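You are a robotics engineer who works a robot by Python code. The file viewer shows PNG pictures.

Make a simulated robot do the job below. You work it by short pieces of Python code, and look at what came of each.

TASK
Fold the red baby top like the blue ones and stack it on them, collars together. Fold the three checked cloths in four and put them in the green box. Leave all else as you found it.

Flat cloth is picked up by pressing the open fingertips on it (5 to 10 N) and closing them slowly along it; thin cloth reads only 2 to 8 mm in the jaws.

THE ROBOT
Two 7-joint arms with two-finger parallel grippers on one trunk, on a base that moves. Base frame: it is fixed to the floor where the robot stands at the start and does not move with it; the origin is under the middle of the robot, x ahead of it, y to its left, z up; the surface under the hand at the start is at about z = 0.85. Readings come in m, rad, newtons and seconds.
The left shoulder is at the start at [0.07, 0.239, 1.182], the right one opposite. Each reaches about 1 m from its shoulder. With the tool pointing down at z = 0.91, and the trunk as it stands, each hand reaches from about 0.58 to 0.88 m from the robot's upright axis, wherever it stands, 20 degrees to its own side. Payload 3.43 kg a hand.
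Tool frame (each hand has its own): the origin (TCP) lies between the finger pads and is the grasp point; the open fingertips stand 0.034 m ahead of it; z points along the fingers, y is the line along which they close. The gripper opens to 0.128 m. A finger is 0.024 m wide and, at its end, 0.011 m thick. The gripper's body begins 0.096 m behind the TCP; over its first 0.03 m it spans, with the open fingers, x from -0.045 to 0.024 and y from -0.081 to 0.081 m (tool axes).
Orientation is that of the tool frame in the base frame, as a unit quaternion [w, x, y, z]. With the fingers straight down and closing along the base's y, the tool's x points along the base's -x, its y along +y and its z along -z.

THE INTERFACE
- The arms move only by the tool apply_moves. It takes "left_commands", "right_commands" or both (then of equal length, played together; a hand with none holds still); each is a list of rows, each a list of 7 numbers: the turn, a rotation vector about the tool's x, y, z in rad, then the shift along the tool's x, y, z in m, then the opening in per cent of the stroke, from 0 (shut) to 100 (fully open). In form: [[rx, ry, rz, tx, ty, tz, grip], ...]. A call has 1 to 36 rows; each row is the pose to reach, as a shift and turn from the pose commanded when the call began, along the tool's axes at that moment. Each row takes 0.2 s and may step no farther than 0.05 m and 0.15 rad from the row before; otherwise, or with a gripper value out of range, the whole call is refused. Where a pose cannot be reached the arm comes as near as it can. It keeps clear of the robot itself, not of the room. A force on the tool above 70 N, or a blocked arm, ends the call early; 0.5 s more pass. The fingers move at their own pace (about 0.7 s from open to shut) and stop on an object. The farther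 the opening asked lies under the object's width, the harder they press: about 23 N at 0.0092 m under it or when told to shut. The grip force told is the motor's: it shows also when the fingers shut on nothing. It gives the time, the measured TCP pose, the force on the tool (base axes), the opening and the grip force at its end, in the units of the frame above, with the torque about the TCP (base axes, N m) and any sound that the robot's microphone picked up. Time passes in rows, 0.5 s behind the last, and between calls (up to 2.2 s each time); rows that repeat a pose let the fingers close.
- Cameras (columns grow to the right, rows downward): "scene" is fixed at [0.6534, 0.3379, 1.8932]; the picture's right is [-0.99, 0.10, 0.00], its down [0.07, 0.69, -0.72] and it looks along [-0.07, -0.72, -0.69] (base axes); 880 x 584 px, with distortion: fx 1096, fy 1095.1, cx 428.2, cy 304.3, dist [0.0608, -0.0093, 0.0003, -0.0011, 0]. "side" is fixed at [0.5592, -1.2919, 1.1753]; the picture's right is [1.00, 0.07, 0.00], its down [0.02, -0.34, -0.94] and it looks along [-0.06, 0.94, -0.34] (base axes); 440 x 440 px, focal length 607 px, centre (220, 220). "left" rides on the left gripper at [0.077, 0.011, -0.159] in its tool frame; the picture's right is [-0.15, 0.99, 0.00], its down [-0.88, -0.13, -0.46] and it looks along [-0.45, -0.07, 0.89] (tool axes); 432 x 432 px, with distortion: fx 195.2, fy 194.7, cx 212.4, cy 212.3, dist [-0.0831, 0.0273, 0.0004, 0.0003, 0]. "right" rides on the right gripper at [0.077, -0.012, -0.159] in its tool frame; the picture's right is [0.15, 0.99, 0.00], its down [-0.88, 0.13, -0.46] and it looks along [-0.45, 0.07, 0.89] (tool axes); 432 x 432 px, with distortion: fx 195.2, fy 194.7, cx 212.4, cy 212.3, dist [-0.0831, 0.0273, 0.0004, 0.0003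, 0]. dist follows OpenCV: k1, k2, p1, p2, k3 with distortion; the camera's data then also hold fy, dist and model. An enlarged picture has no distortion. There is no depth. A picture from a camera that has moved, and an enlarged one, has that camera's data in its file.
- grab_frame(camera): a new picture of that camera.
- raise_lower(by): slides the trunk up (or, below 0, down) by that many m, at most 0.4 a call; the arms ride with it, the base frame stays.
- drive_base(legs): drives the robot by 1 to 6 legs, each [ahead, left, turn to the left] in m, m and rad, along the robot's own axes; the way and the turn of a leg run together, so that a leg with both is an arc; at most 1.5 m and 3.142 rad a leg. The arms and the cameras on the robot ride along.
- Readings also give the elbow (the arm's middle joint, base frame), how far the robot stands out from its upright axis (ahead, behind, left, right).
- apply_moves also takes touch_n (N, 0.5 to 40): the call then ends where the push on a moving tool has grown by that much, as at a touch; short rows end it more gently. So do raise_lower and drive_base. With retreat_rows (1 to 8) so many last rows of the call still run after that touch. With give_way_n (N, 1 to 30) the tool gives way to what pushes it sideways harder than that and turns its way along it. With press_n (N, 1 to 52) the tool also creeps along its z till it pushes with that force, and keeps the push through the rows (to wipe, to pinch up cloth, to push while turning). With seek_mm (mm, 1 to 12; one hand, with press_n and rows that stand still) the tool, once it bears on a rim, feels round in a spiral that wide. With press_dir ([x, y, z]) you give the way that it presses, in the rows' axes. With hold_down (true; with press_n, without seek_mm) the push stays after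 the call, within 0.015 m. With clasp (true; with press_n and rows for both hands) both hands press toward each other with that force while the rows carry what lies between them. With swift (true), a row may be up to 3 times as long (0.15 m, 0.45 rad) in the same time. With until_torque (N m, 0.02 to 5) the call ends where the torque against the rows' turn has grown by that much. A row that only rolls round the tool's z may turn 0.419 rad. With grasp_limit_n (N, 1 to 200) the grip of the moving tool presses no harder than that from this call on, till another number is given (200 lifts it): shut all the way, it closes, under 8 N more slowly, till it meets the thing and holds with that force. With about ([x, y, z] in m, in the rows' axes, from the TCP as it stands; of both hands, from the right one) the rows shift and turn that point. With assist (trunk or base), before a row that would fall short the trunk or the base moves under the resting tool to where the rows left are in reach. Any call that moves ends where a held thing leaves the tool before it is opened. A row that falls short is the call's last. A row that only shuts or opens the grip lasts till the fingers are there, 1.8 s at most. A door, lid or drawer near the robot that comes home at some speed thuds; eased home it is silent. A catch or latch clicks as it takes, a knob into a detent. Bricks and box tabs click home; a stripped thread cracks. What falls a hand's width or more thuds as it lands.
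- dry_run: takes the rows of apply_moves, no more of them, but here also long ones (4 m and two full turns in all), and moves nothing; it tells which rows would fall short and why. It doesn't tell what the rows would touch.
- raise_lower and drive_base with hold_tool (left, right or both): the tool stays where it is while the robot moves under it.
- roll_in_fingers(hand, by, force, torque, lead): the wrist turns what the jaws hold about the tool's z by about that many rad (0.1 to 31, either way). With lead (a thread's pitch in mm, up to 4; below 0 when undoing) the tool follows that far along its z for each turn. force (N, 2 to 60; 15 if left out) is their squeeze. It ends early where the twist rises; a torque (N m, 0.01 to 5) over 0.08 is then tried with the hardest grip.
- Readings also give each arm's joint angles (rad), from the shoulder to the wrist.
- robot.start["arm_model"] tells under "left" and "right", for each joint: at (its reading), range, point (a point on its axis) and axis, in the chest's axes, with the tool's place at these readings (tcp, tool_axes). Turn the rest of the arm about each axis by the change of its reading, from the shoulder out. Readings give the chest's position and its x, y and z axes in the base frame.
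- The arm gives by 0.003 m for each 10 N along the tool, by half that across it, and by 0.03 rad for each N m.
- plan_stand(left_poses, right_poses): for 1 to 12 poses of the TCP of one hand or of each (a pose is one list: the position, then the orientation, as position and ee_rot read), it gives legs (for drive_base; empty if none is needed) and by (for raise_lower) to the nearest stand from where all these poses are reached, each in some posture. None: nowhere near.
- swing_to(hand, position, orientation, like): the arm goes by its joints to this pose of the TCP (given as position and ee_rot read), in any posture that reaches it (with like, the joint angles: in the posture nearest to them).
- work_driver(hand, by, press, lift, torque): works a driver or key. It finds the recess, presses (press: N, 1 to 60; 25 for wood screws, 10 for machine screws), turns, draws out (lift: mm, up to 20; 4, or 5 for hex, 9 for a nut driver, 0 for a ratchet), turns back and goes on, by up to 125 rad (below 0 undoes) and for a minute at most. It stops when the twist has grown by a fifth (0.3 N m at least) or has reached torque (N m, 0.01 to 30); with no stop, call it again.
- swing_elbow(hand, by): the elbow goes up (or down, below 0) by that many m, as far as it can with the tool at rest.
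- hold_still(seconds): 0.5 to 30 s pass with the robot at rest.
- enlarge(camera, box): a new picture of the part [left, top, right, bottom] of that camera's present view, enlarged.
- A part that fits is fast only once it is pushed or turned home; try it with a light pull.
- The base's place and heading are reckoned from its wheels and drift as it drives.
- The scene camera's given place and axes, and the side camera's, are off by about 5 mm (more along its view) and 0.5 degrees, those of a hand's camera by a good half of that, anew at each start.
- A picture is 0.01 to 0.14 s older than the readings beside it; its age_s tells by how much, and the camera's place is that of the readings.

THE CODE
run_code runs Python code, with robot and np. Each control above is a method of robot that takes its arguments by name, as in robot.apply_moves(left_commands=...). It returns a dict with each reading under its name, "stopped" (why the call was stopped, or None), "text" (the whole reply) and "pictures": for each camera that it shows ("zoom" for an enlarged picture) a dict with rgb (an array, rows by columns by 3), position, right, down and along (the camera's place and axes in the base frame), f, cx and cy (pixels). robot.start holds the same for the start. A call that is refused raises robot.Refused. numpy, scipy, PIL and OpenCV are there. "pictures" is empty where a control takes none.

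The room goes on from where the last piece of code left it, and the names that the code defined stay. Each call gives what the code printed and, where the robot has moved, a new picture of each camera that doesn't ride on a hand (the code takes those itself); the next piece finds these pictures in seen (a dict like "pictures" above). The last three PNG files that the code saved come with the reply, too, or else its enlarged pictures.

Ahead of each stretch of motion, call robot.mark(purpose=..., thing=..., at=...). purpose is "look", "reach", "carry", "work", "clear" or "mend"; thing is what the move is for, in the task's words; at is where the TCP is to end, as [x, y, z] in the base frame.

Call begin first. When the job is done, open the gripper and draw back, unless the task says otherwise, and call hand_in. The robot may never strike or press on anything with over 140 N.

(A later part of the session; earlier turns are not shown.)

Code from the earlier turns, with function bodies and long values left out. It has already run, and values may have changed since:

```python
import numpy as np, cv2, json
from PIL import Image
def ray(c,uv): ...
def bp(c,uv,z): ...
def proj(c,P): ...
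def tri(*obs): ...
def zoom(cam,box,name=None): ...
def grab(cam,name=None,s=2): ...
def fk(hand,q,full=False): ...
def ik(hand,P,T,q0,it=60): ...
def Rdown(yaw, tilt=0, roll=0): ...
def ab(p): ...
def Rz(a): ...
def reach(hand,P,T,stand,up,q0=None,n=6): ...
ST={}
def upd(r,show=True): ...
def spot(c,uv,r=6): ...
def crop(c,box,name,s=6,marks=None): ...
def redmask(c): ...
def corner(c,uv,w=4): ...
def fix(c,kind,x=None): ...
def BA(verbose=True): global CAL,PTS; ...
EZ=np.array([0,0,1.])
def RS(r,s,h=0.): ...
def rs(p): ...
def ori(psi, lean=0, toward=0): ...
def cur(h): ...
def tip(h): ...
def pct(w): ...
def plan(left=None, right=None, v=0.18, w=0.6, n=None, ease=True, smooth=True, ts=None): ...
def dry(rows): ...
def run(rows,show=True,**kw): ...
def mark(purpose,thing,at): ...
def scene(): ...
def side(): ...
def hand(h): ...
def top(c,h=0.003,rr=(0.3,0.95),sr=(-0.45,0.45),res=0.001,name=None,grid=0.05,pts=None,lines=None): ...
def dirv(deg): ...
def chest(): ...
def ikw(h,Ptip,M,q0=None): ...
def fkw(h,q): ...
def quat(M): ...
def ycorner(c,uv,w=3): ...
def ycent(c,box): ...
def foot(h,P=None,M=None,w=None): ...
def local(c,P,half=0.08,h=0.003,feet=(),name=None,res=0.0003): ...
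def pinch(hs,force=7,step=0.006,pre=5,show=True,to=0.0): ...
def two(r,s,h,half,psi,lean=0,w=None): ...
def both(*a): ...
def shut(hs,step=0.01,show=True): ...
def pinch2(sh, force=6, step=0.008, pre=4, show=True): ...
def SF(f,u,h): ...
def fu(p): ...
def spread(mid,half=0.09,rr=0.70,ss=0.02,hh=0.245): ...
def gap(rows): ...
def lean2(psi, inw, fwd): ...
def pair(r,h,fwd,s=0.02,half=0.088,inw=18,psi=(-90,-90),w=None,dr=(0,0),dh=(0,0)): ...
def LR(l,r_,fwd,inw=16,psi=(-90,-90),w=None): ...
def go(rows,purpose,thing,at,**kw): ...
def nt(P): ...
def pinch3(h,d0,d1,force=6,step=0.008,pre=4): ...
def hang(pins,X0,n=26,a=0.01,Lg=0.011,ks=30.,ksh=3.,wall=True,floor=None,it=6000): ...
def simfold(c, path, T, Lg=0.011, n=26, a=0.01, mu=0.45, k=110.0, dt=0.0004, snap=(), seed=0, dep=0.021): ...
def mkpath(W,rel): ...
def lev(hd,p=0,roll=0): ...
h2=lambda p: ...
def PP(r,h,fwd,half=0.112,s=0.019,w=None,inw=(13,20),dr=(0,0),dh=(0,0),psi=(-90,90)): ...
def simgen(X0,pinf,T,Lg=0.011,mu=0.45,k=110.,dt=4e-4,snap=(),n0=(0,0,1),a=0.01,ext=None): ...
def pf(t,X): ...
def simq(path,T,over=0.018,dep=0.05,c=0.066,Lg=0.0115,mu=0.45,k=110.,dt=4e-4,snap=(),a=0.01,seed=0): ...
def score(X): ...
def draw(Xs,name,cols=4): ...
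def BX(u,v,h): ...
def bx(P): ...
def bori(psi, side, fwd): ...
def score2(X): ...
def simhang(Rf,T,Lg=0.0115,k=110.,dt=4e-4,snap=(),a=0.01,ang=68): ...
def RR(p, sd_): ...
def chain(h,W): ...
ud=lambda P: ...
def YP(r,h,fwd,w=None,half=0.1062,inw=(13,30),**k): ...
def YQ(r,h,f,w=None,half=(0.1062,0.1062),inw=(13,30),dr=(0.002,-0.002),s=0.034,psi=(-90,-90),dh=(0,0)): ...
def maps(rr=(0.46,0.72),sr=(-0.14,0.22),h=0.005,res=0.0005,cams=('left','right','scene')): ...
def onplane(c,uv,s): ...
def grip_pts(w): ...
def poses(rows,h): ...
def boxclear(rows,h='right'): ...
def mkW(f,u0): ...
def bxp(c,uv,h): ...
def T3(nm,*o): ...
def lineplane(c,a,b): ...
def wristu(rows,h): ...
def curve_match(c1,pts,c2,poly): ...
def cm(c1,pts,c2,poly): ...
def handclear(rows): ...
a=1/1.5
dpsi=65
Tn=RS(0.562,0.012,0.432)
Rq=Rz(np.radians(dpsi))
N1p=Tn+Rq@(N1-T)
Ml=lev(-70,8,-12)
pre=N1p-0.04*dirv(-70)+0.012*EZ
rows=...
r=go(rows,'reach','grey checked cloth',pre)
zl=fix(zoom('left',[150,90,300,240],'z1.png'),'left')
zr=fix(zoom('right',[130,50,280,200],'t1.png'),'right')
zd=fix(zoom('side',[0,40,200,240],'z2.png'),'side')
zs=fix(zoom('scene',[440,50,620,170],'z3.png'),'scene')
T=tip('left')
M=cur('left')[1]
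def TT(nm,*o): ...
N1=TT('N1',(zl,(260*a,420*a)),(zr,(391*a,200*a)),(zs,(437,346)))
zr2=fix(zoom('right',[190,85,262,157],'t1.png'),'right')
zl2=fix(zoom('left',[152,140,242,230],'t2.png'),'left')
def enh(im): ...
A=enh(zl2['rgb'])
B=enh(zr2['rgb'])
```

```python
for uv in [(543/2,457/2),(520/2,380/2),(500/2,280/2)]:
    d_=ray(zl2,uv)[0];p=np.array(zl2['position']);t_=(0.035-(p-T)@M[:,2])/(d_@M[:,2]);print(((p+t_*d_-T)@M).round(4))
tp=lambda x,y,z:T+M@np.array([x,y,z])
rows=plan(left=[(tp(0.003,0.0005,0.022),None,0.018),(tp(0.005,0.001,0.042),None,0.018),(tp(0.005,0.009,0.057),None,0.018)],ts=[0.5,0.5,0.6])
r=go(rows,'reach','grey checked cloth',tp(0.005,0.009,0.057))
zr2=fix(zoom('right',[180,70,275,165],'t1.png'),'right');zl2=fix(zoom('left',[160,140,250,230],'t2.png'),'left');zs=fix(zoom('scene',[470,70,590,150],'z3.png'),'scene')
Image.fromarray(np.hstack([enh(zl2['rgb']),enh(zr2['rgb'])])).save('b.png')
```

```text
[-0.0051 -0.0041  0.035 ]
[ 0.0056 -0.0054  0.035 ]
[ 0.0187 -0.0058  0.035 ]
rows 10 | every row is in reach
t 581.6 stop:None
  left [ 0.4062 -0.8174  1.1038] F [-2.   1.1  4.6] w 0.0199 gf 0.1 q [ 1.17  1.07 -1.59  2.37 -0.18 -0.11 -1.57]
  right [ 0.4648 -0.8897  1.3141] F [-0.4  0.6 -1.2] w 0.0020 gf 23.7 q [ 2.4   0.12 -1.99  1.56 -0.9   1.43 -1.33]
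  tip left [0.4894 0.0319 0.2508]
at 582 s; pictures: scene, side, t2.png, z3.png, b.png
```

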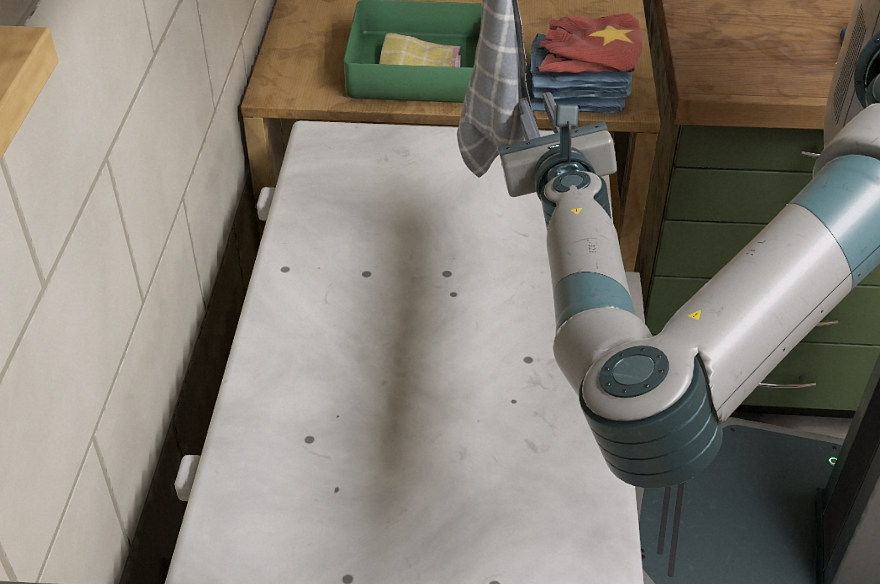

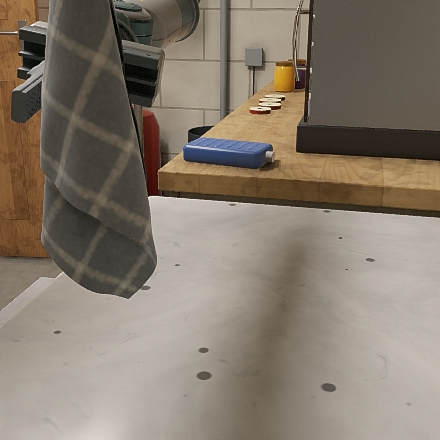

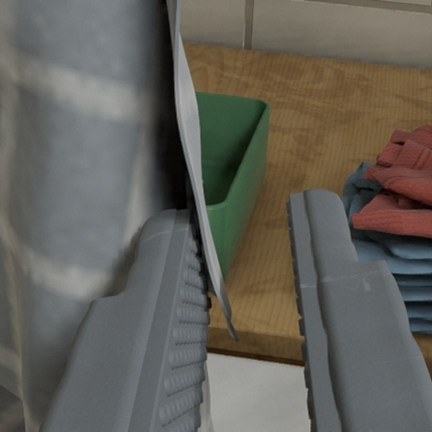

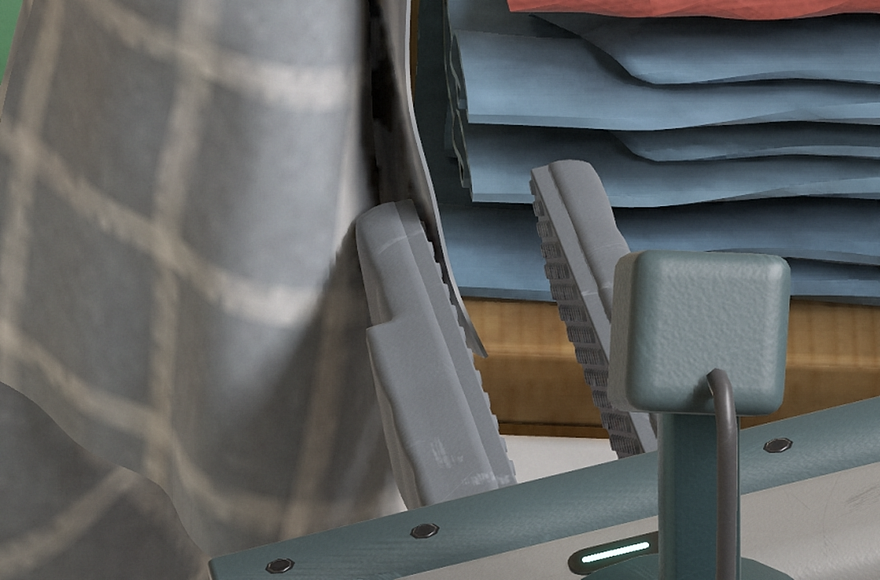

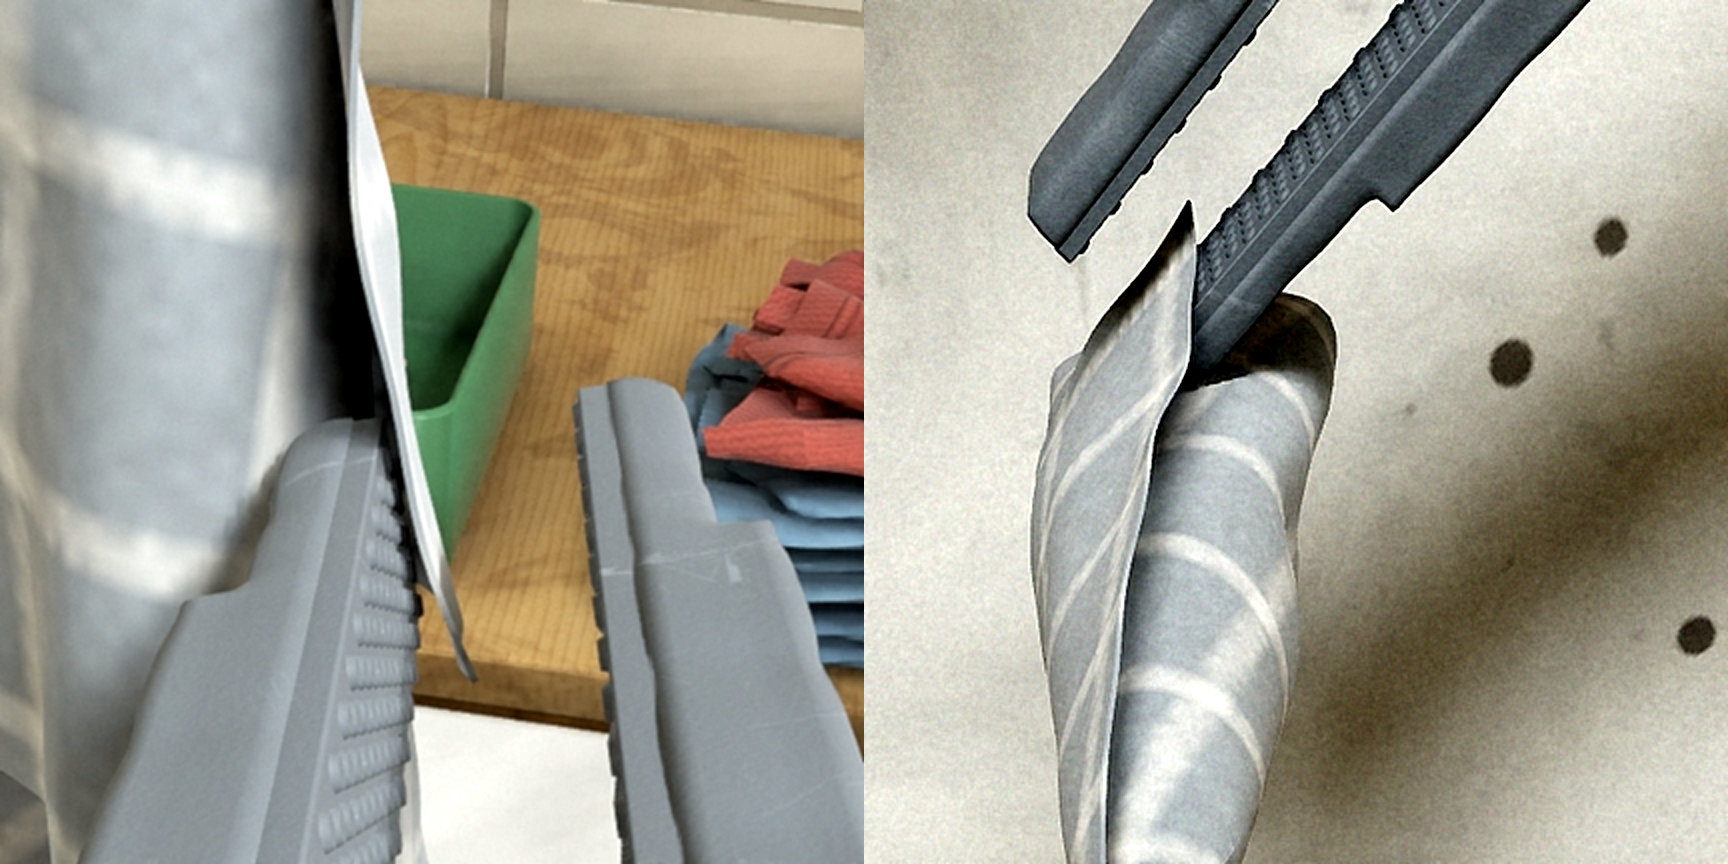

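```python
t=tip('left');M=cur('left')[1]
rows=plan(left=[(t-0.002*M[:,1],None,0.01),(t-0.004*M[:,1]+0.001*M[:,2],None,0),(t-0.004*M[:,1]+0.0012*M[:,2],None,0)],ts=[.3,.3,.4],ease=False)
mark('reach','grey checked cloth',t);r=run(rows)
zr2=fix(zoom('right',[180,70,275,165],'t1.png'),'right');zl2=fix(zoom('left',[160,140,250,230],'t2.png'),'left')
Image.fromarray(np.hstack([enh(zl2['rgb']),enh(zr2['rgb'])])).save('b.png')
fin=PP(0.52,0.275,2,half=0.106,s=0.025,inw=(13,16),psi=(-90,90))
rows=plan(left=[(RS(0.497,0.060,0.256),lev(-81,18,-7)),(RS(0.507,0.093,0.266),lev(-88,38,-2)),(RS(0.515,0.119,0.273),lev(-90,60)),fin[0]],
          right=[(RS(0.553,-0.005,0.414),lean2(132,-4,4)),(RS(0.54,-0.038,0.375),lean2(117,3,3)),(RS(0.528,-0.067,0.322),lean2(102,10,2)),fin[1]],ts=[0.8,0.85,0.85,0.8])
print(gap(rows).round(3));wristu(rows,'right');handclear(rows);d=dry(rows)
```

```text
t 583.1 stop:None
  left [ 0.4099 -0.8182  1.1023] F [-2.8  0.9  4.6] w 0.0020 gf 23.1 q [ 1.17  1.06 -1.58  2.36 -0.18 -0.1  -1.57]
  right [ 0.4648 -0.8897  1.314 ] F [-0.4  0.3 -1.5] w 0.0020 gf 22.5 q [ 2.4   0.12 -1.99  1.56 -0.9   1.43 -1.33]
  tip left [0.4932 0.0324 0.2493]
[0.195 0.192 0.187 0.183 0.179 0.175 0.173 0.172 0.174 0.176 0.181 0.186
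 0.192 0.197 0.202 0.207 0.211 0.212]
right wrist u max when high 0.524
hands [0.176 0.173 0.169 0.164 0.159 0.151 0.14  0.129 0.119 0.109 0.1   0.093
 0.086 0.081 0.077 0.073 0.069 0.067]
rows 18 | every row is in reach
at 583 s; pictures: scene, side, t1.png, t2.png, b.png
```

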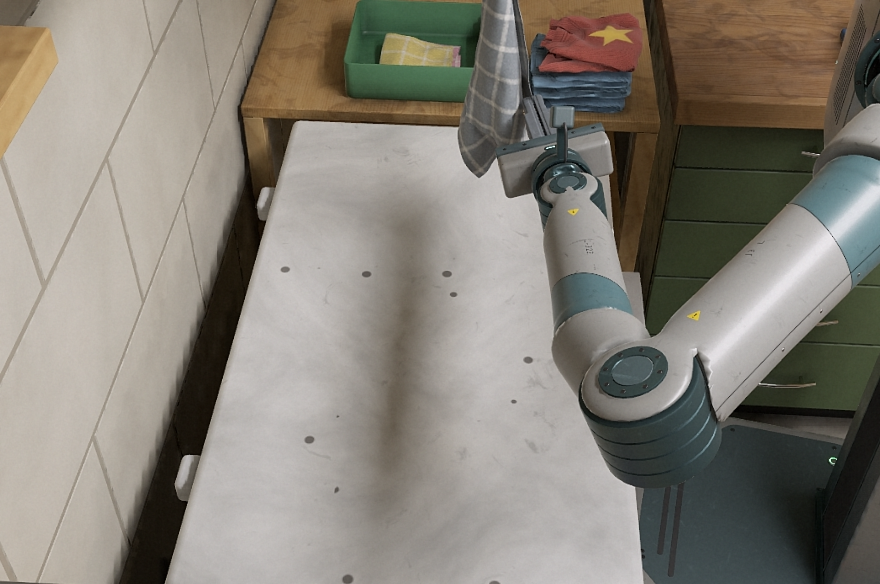

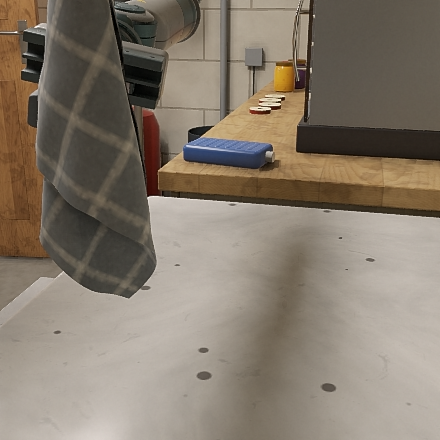

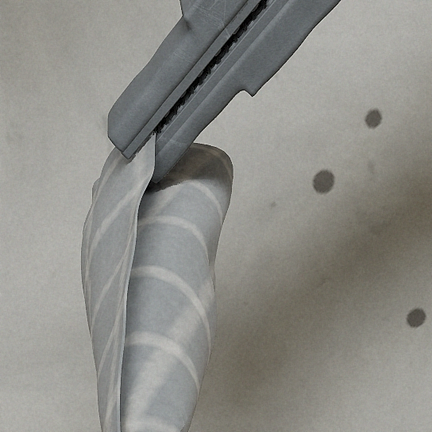

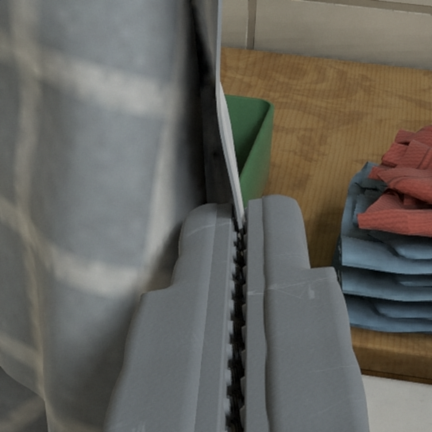

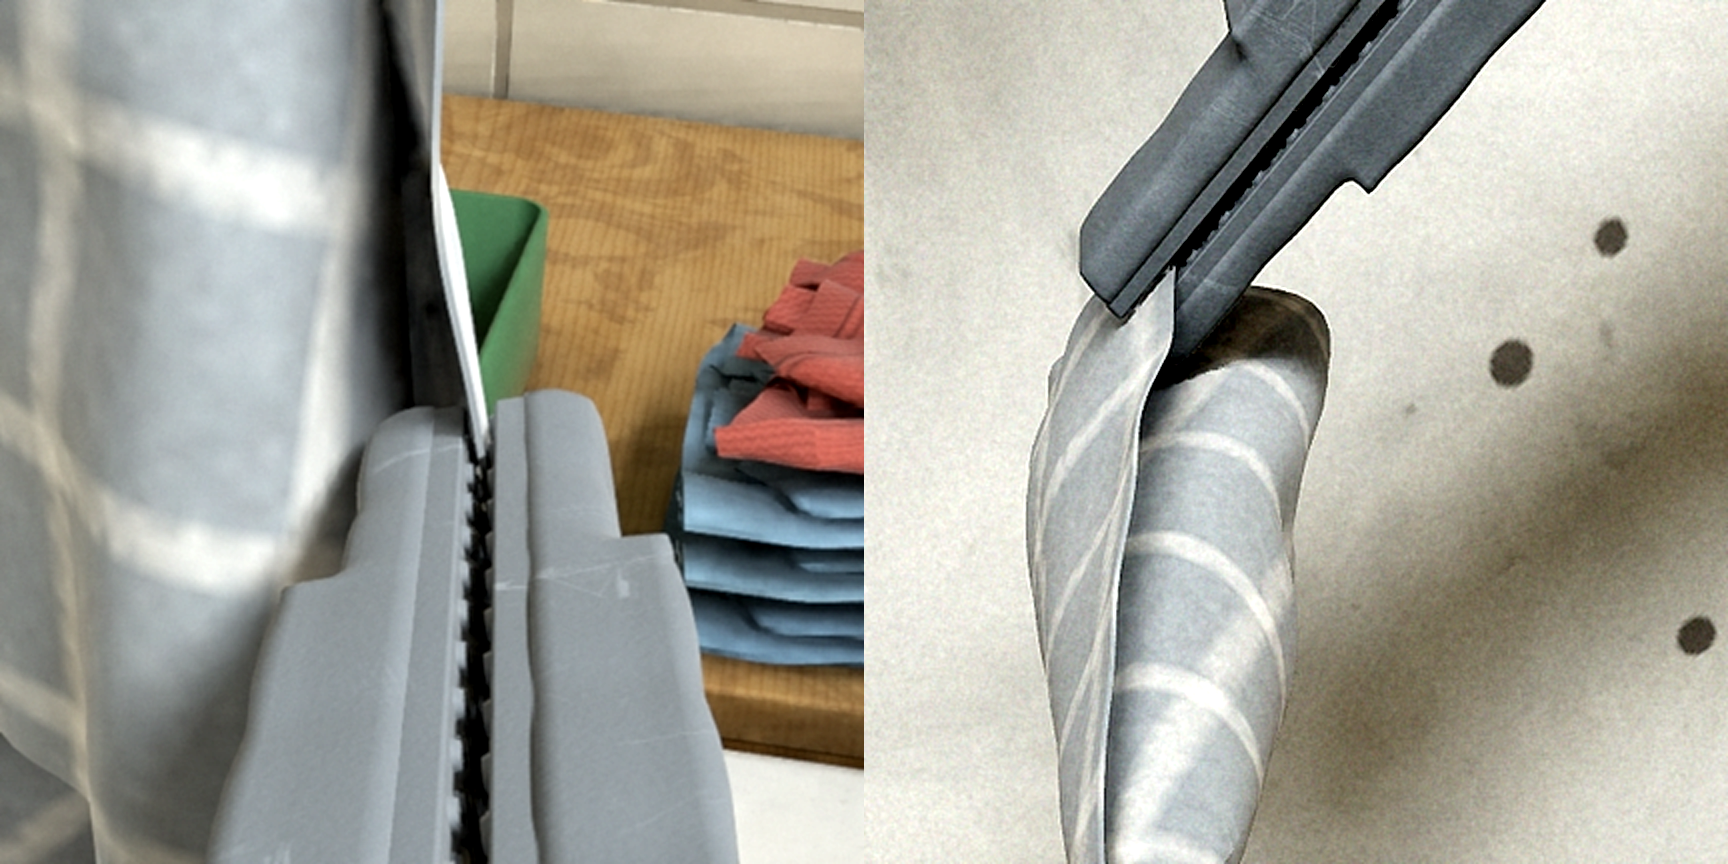

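```python
fin=PP(0.52,0.275,2,half=0.1045,s=0.025,inw=(13,16),psi=(-90,90))
rows=plan(left=[(RS(0.497,0.060,0.256),lev(-81,18,-7)),(RS(0.507,0.093,0.266),lev(-88,38,-2)),(RS(0.515,0.118,0.273),lev(-90,60)),fin[0]],
          right=[(RS(0.553,-0.005,0.414),lean2(132,-4,4)),(RS(0.54,-0.038,0.375),lean2(117,3,3)),(RS(0.528,-0.066,0.322),lean2(102,10,2)),fin[1]],ts=[0.8,0.85,0.85,0.8])
r=go(rows,'work','grey checked cloth',RS(0.52,0.025,0.275));print('leant' in r['text'])
L=hand('left');Rr_=hand('right');S=scene();Sd=side()
zs=fix(zoom('scene',[380,0,680,300],'z2.png'),'scene')
Image.fromarray(np.hstack([cv2.resize(L['rgb'],(648,648)),cv2.resize(Rr_['rgb'],(648,648))])).save('b.png')
```

```text
rows 18 | every row is in reach
t 587.8 stop:None
  left [ 0.4686 -0.7629  1.157 ] F [-1.1 -0.2 -0.6] w 0.0020 gf 23.0 q [ 2.32  0.6  -2.26  2.07 -1.03  0.93 -0.45]
  right [ 0.3945 -0.976   1.1557] F [-0.7 -0.2 -0.8] w 0.0020 gf 22.4 q [ 2.28  0.54 -2.2   2.06 -1.03  0.86 -0.39]
  tip left [0.52   0.1282 0.2754]
  tip right [ 0.5208 -0.0805  0.2746]
False
at 589 s; pictures: scene, side, z2.png, b.png
```

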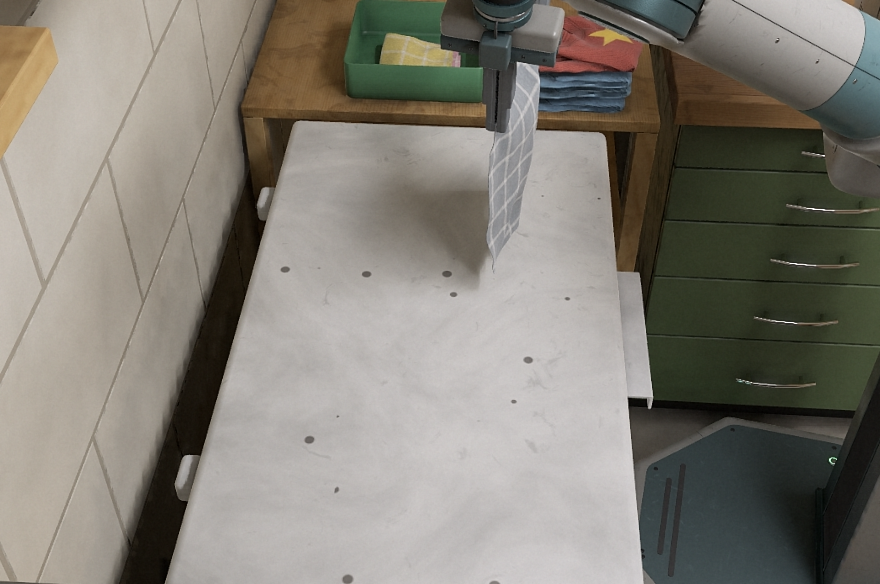

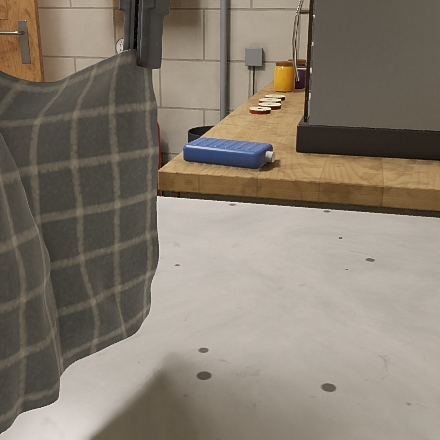

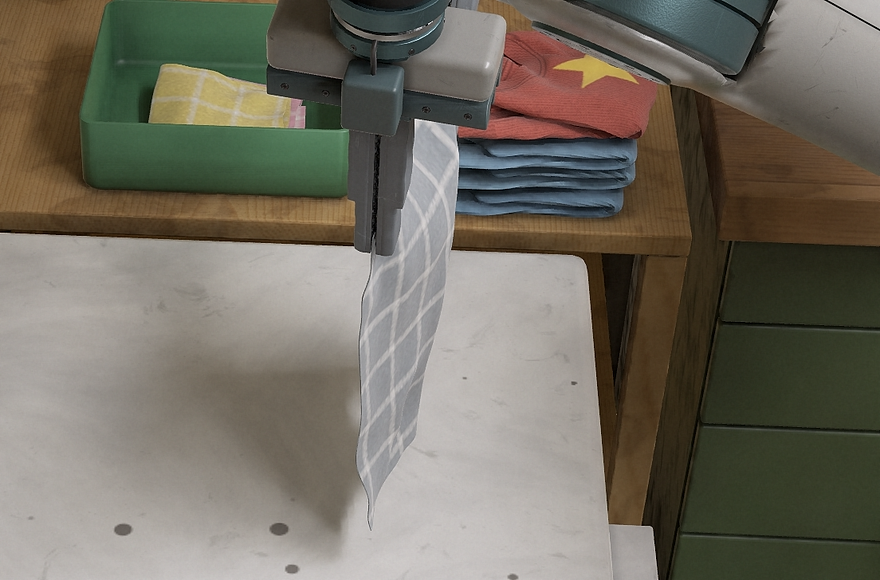

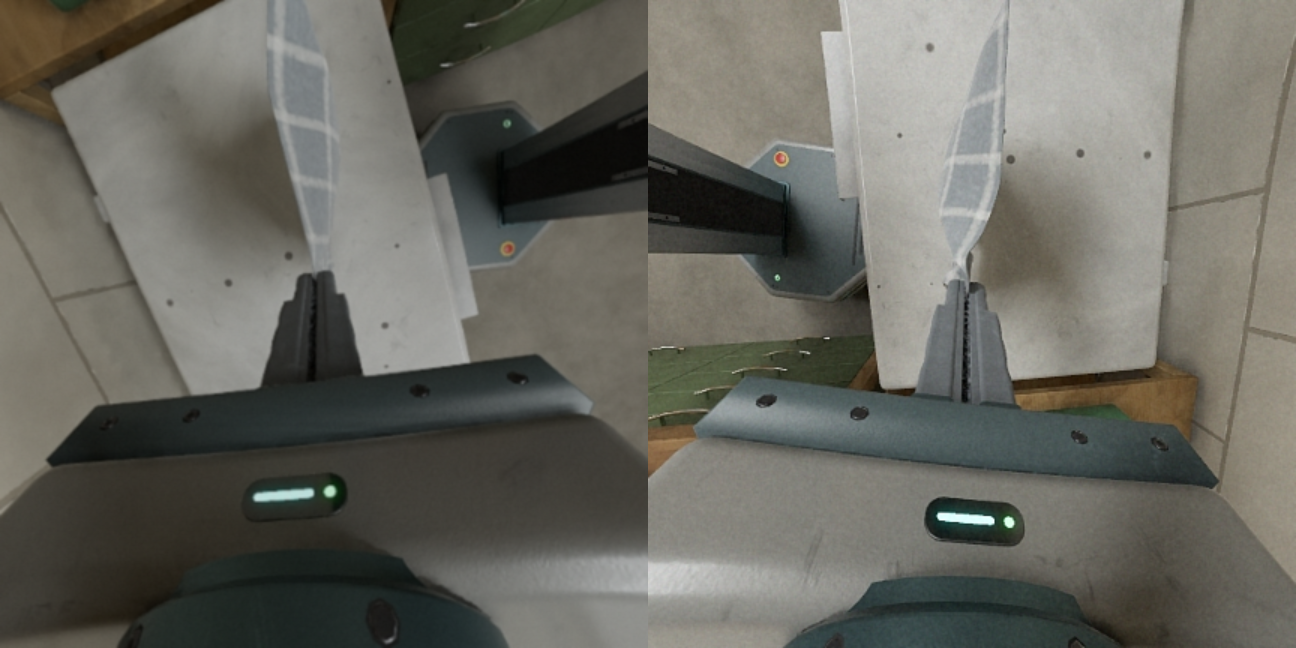

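```python
zl=fix(zoom('left',[110,0,300,190],'t1.png'),'left');zr=fix(zoom('right',[115,0,305,190],'t2.png'),'right');zd=fix(zoom('side',[0,0,180,180],'t3.png'),'side')
Image.fromarray(np.hstack([cv2.resize(c['rgb'],(648,648),interpolation=cv2.INTER_CUBIC) for c in (zl,zr,zd)])).save('b.png')
zd2=fix(zoom('side',[0,260,180,440],'z2.png'),'side')
X,e=tri((zs,(371,529)),(Sd,(148,312)));print(rs(X),e)
```

```text
[0.5118 0.1344 0.038 ] [0.0004, 0.0004]
at 590 s; pictures: t3.png, b.png, z2.png
```

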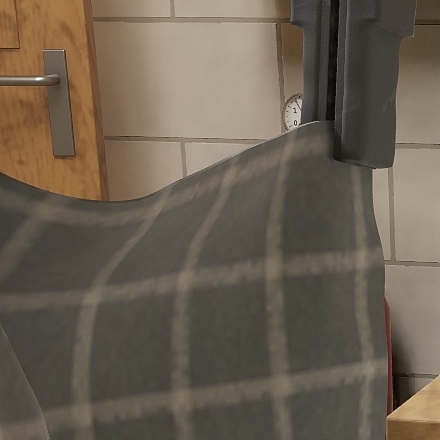

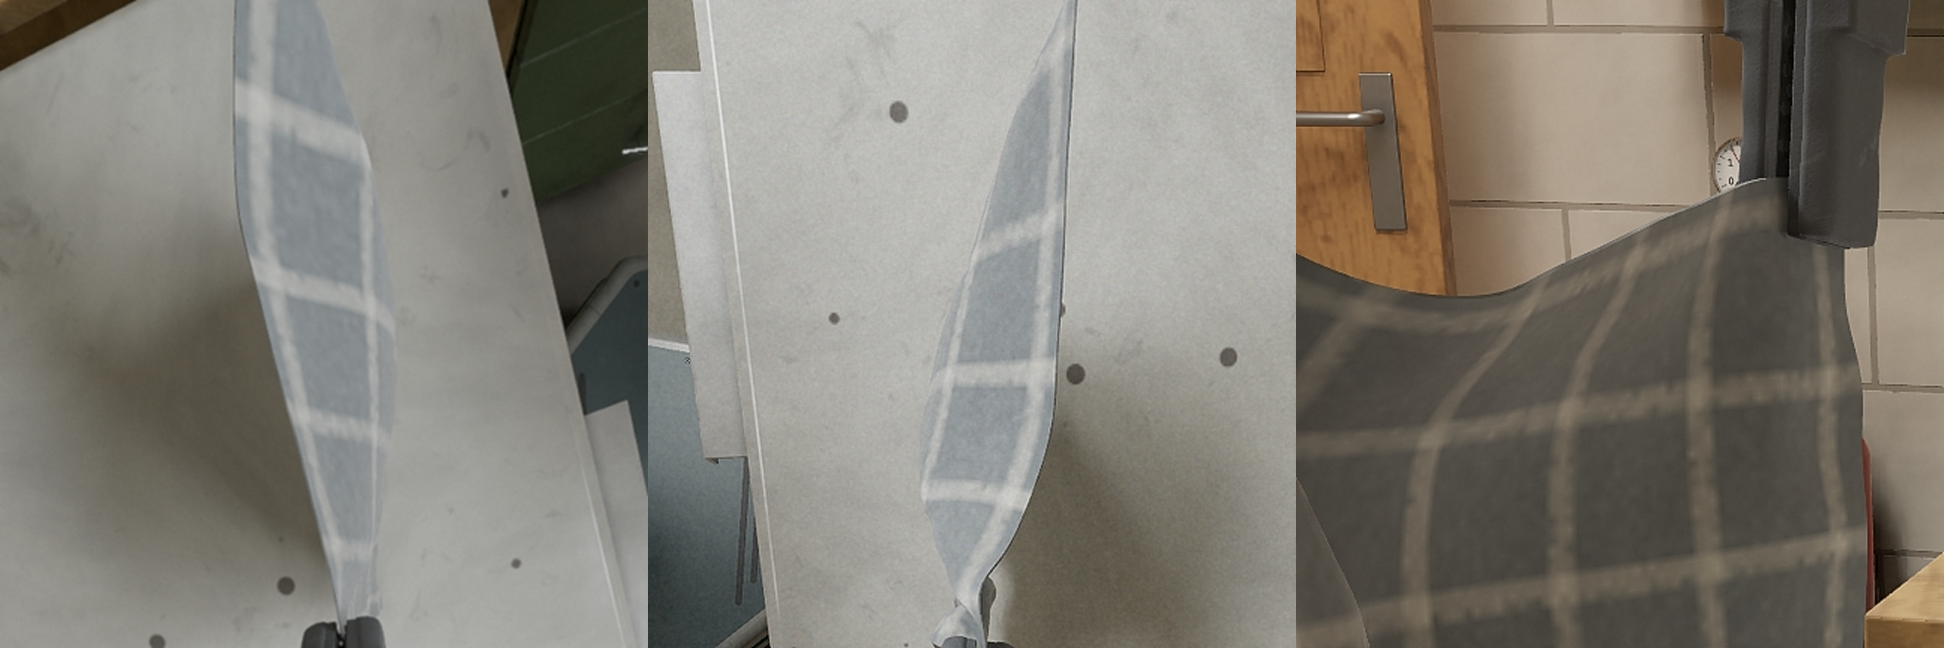

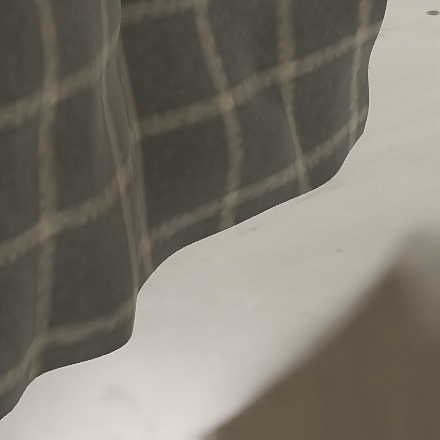

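```python
Lp=[(325,550),(290,405),(255,270),(236,95)];Rp=[(1075,55),(1066,210),(1056,365),(1030,500),(990,575)]
pts=[]
for l in Lp:
    for r_ in Rp:
        X,e=tri((zl,(l[0]*a,l[1]*a)),(zr,((r_[0]-648)*a,r_[1]*a)))
        if 0.24<rs(X)[2]<0.31: print(l,r_,rs(X).round(4),e)
for h in ('left','right'):
    p,M=cur(h);print(h,rs(tip(h)+M@[0.012,0,-0.017]))
```

```text
(325, 550) (1075, 55) [0.5228 0.0934 0.2801] [0.0014, 0.0014]
(290, 405) (1066, 210) [0.526  0.0523 0.2864] [0.0012, 0.0012]
(255, 270) (1056, 365) [0.5309 0.015  0.28  ] [0.001, 0.001]
(236, 95) (1030, 500) [ 0.5288 -0.0248  0.2814] [0.0011, 0.0011]
(236, 95) (990, 575) [ 0.5282 -0.0472  0.245 ] [0.0043, 0.0043]
left [0.5194 0.1202 0.2946]
right [ 0.5201 -0.0737  0.2942]
at 590 s; pictures: none, as the robot has not moved
```

```python
def GQ(r,h,f,w=None,half=(0.1075,0.1075),inw=(13,16),dr=(0,0),s=0.025,dh=(0,0)): return YQ(r,h,f,w=w,half=half,inw=inw,dr=dr,s=s,psi=(-90,90),dh=dh)
rows=plan(**both(GQ(0.526,0.247,(2,2)),GQ(0.572,0.216,(0,0)),GQ(0.638,0.157,(-3,-3)),GQ(0.700,0.094,(-3,-3))),v=0.11)
r=go(rows,'work','grey checked cloth',RS(0.70,0.025,0.094))
maps((0.44,0.78),(-0.16,0.22),0.002,0.0006)
```

```text
rows 14 | every row is in reach
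t 593.6 stop:None
  left [ 0.6432 -0.8199  0.9756] F [-0.7 -0.4  1.3] w 0.0020 gf 22.8 q [ 1.75  0.43 -2.12  1.33 -1.06  1.05 -0.89]
  right [ 0.5669 -1.0369  0.9755] F [-1.   0.  -0.4] w 0.0020 gf 23.6 q [ 1.76  0.35 -2.15  1.31 -0.97  0.97 -0.87]
  tip left [0.7006 0.1322 0.094 ]
  tip right [ 0.7006 -0.0809  0.0943]
at 594 s; pictures: scene, side, tmp.png, b.png
```

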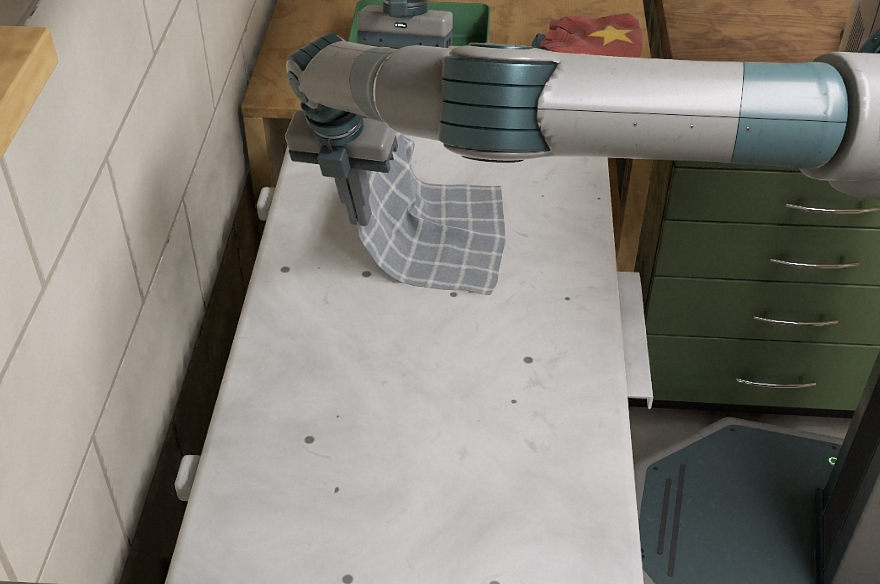

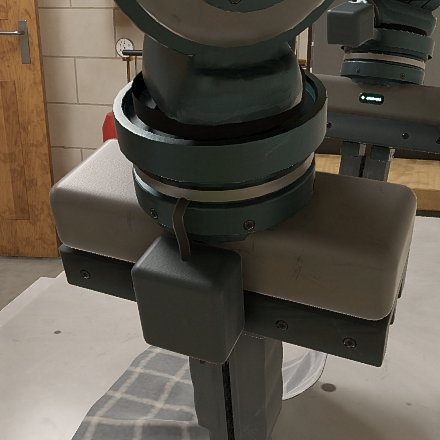

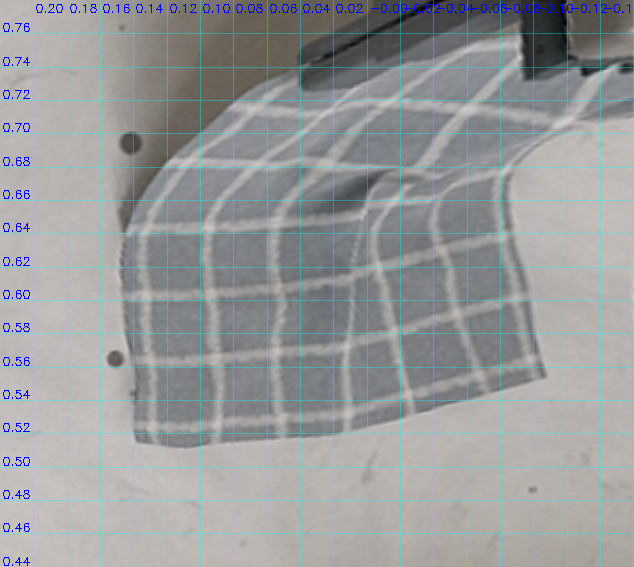

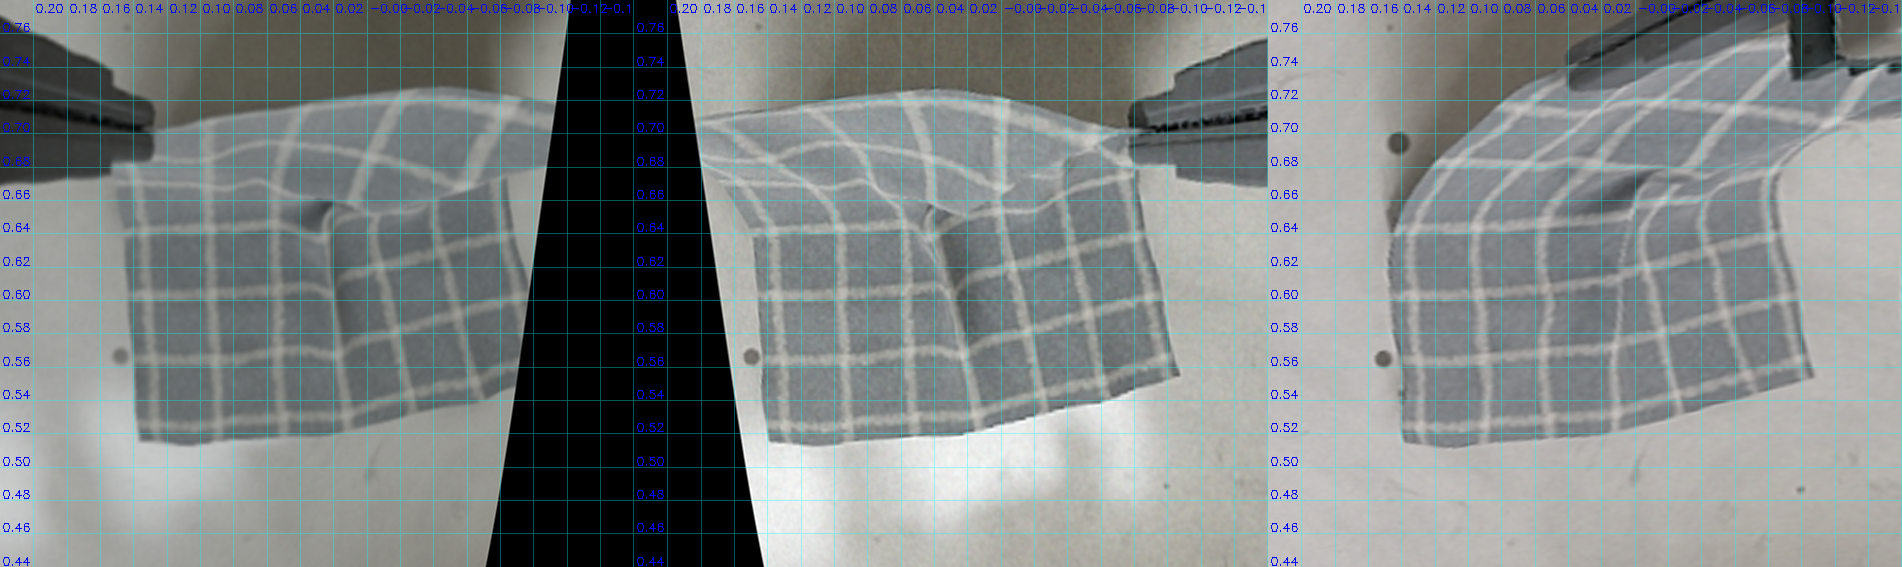

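```python
rows=plan(**both(GQ(0.733,0.082,(-5,-5),half=(0.108,0.108)),GQ(0.767,0.070,(-6,-6),half=(0.108,0.108))),v=0.07)
r=go(rows,'work','grey checked cloth',RS(0.767,0.025,0.07))
maps((0.50,0.82),(-0.16,0.22),0.002,0.0006)
```

```text
rows 7 | every row is in reach
t 595.5 stop:None
  left [ 0.7075 -0.8406  0.9526] F [-1.3  0.1  1.2] w 0.0020 gf 22.8 q [ 1.61  0.28 -2.04  0.85 -0.97  1.24 -1.14]
  right [ 0.6307 -1.0613  0.9517] F [-1.3 -0.6 -0.7] w 0.0020 gf 22.9 q [ 1.61  0.2  -2.06  0.82 -0.89  1.2  -1.13]
  tip left [0.7665 0.1338 0.0712]
  tip right [ 0.7673 -0.0827  0.0707]
at 596 s; pictures: scene, side, tmp.png, b.png
```

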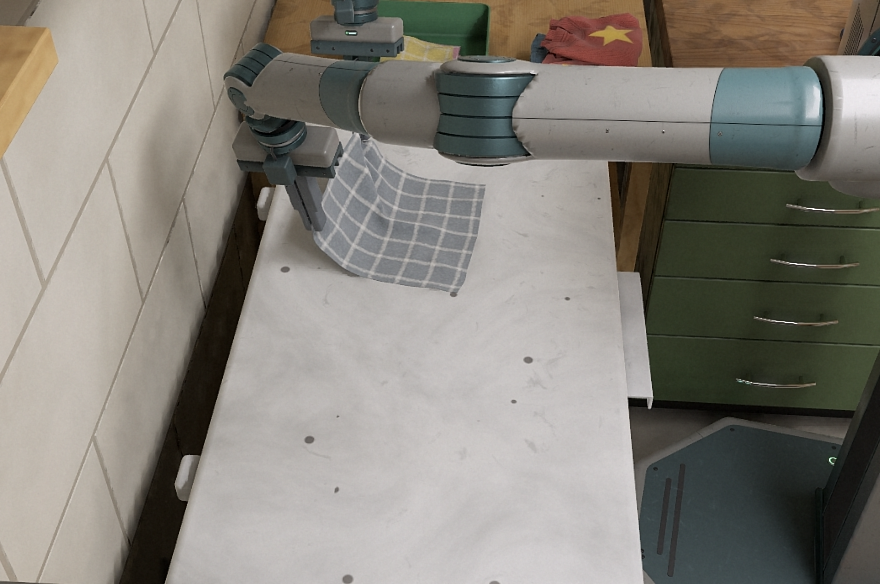

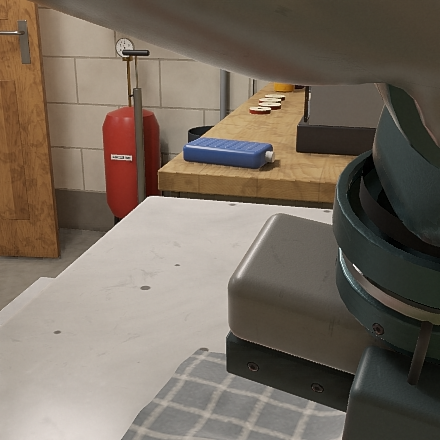

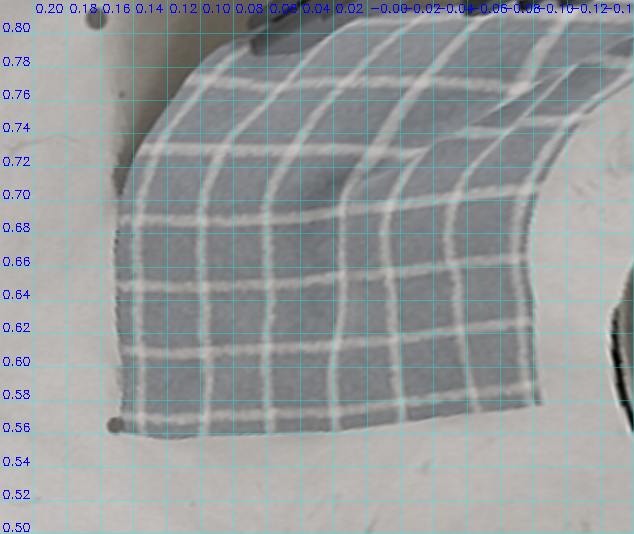

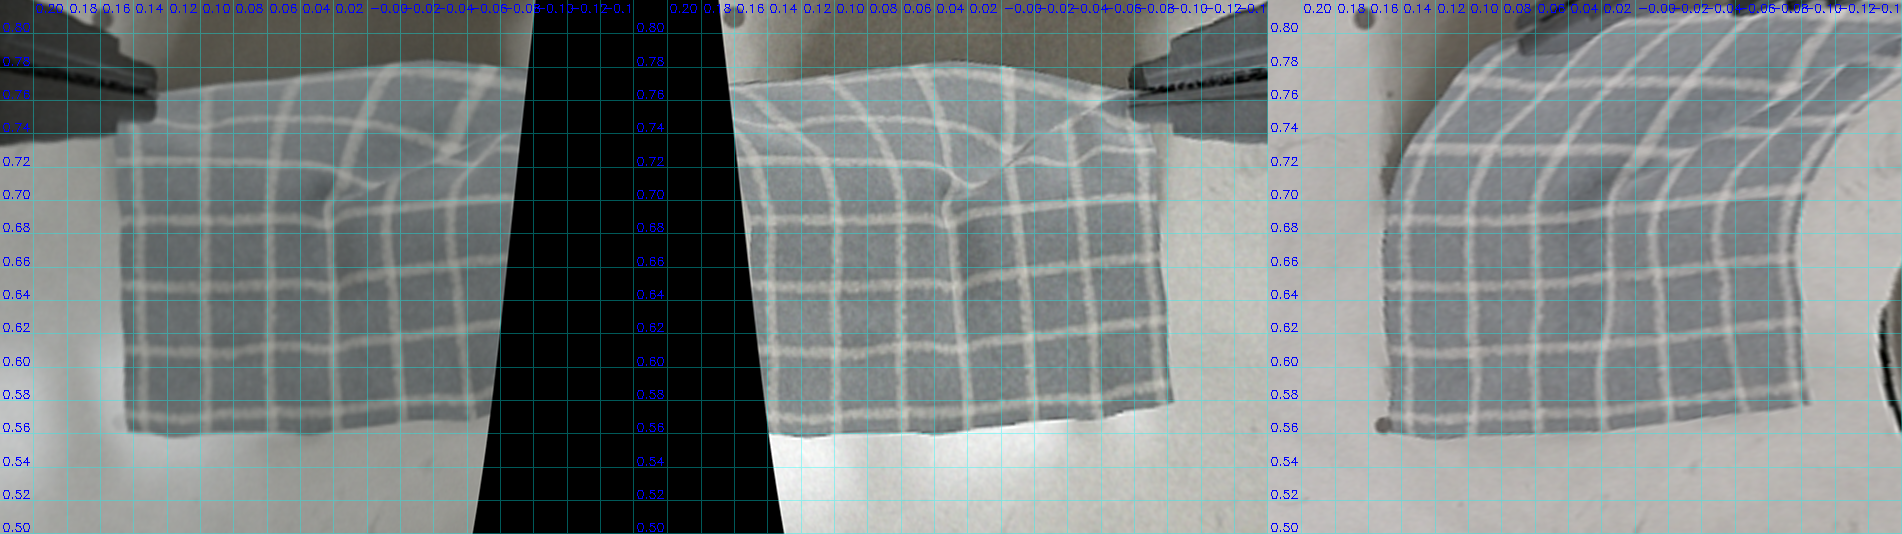

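```python
hf=(0.108,0.108)
W=[GQ(0.735,0.089,(0,0),half=hf,dr=(-0.003,0.003),s=0.024),GQ(0.696,0.098,(8,8),half=hf,dr=(-0.006,0.006),s=0.023),GQ(0.656,0.085,(18,18),half=hf,dr=(-0.008,0.008),s=0.0225),GQ(0.619,0.056,(27,27),half=hf,dr=(-0.01,0.01),s=0.022),GQ(0.599,0.029,(31,31),half=hf,dr=(-0.011,0.011),s=0.022),GQ(0.593,0.017,(32,32),half=hf,dr=(-0.011,0.011),s=0.022)]
rows=plan(**both(*W),v=0.09);print(gap(rows).round(3));handclear(rows)
r=go(rows,'work','grey checked cloth',RS(0.593,0.022,0.017))
maps((0.50,0.76),(-0.15,0.21),0.005,0.0006)
```

```text
[0.216 0.216 0.216 0.216 0.216 0.216 0.217 0.217 0.217 0.217 0.217 0.217
 0.217 0.217]
hands [0.072 0.072 0.072 0.071 0.071 0.071 0.07  0.069 0.068 0.067 0.067 0.066
 0.066 0.065]
rows 14 | every row is in reach
t 599.0 stop:None
  left [ 0.5114 -0.7753  0.8934] F [ 0.2 -0.2  0.2] w 0.0020 gf 23.1 q [ 1.53  0.68 -2.13  2.2  -2.65  1.02  0.37]
  right [ 0.4551 -1.0031  0.894 ] F [ 0.7  0.  -2. ] w 0.0020 gf 22.9 q [ 1.53  0.59 -2.11  2.11 -2.62  0.96  0.41]
  tip left [0.5811 0.131  0.0169]
  tip right [ 0.6033 -0.0865  0.0178]
at 599 s; pictures: scene, side, tmp.png, b.png
```

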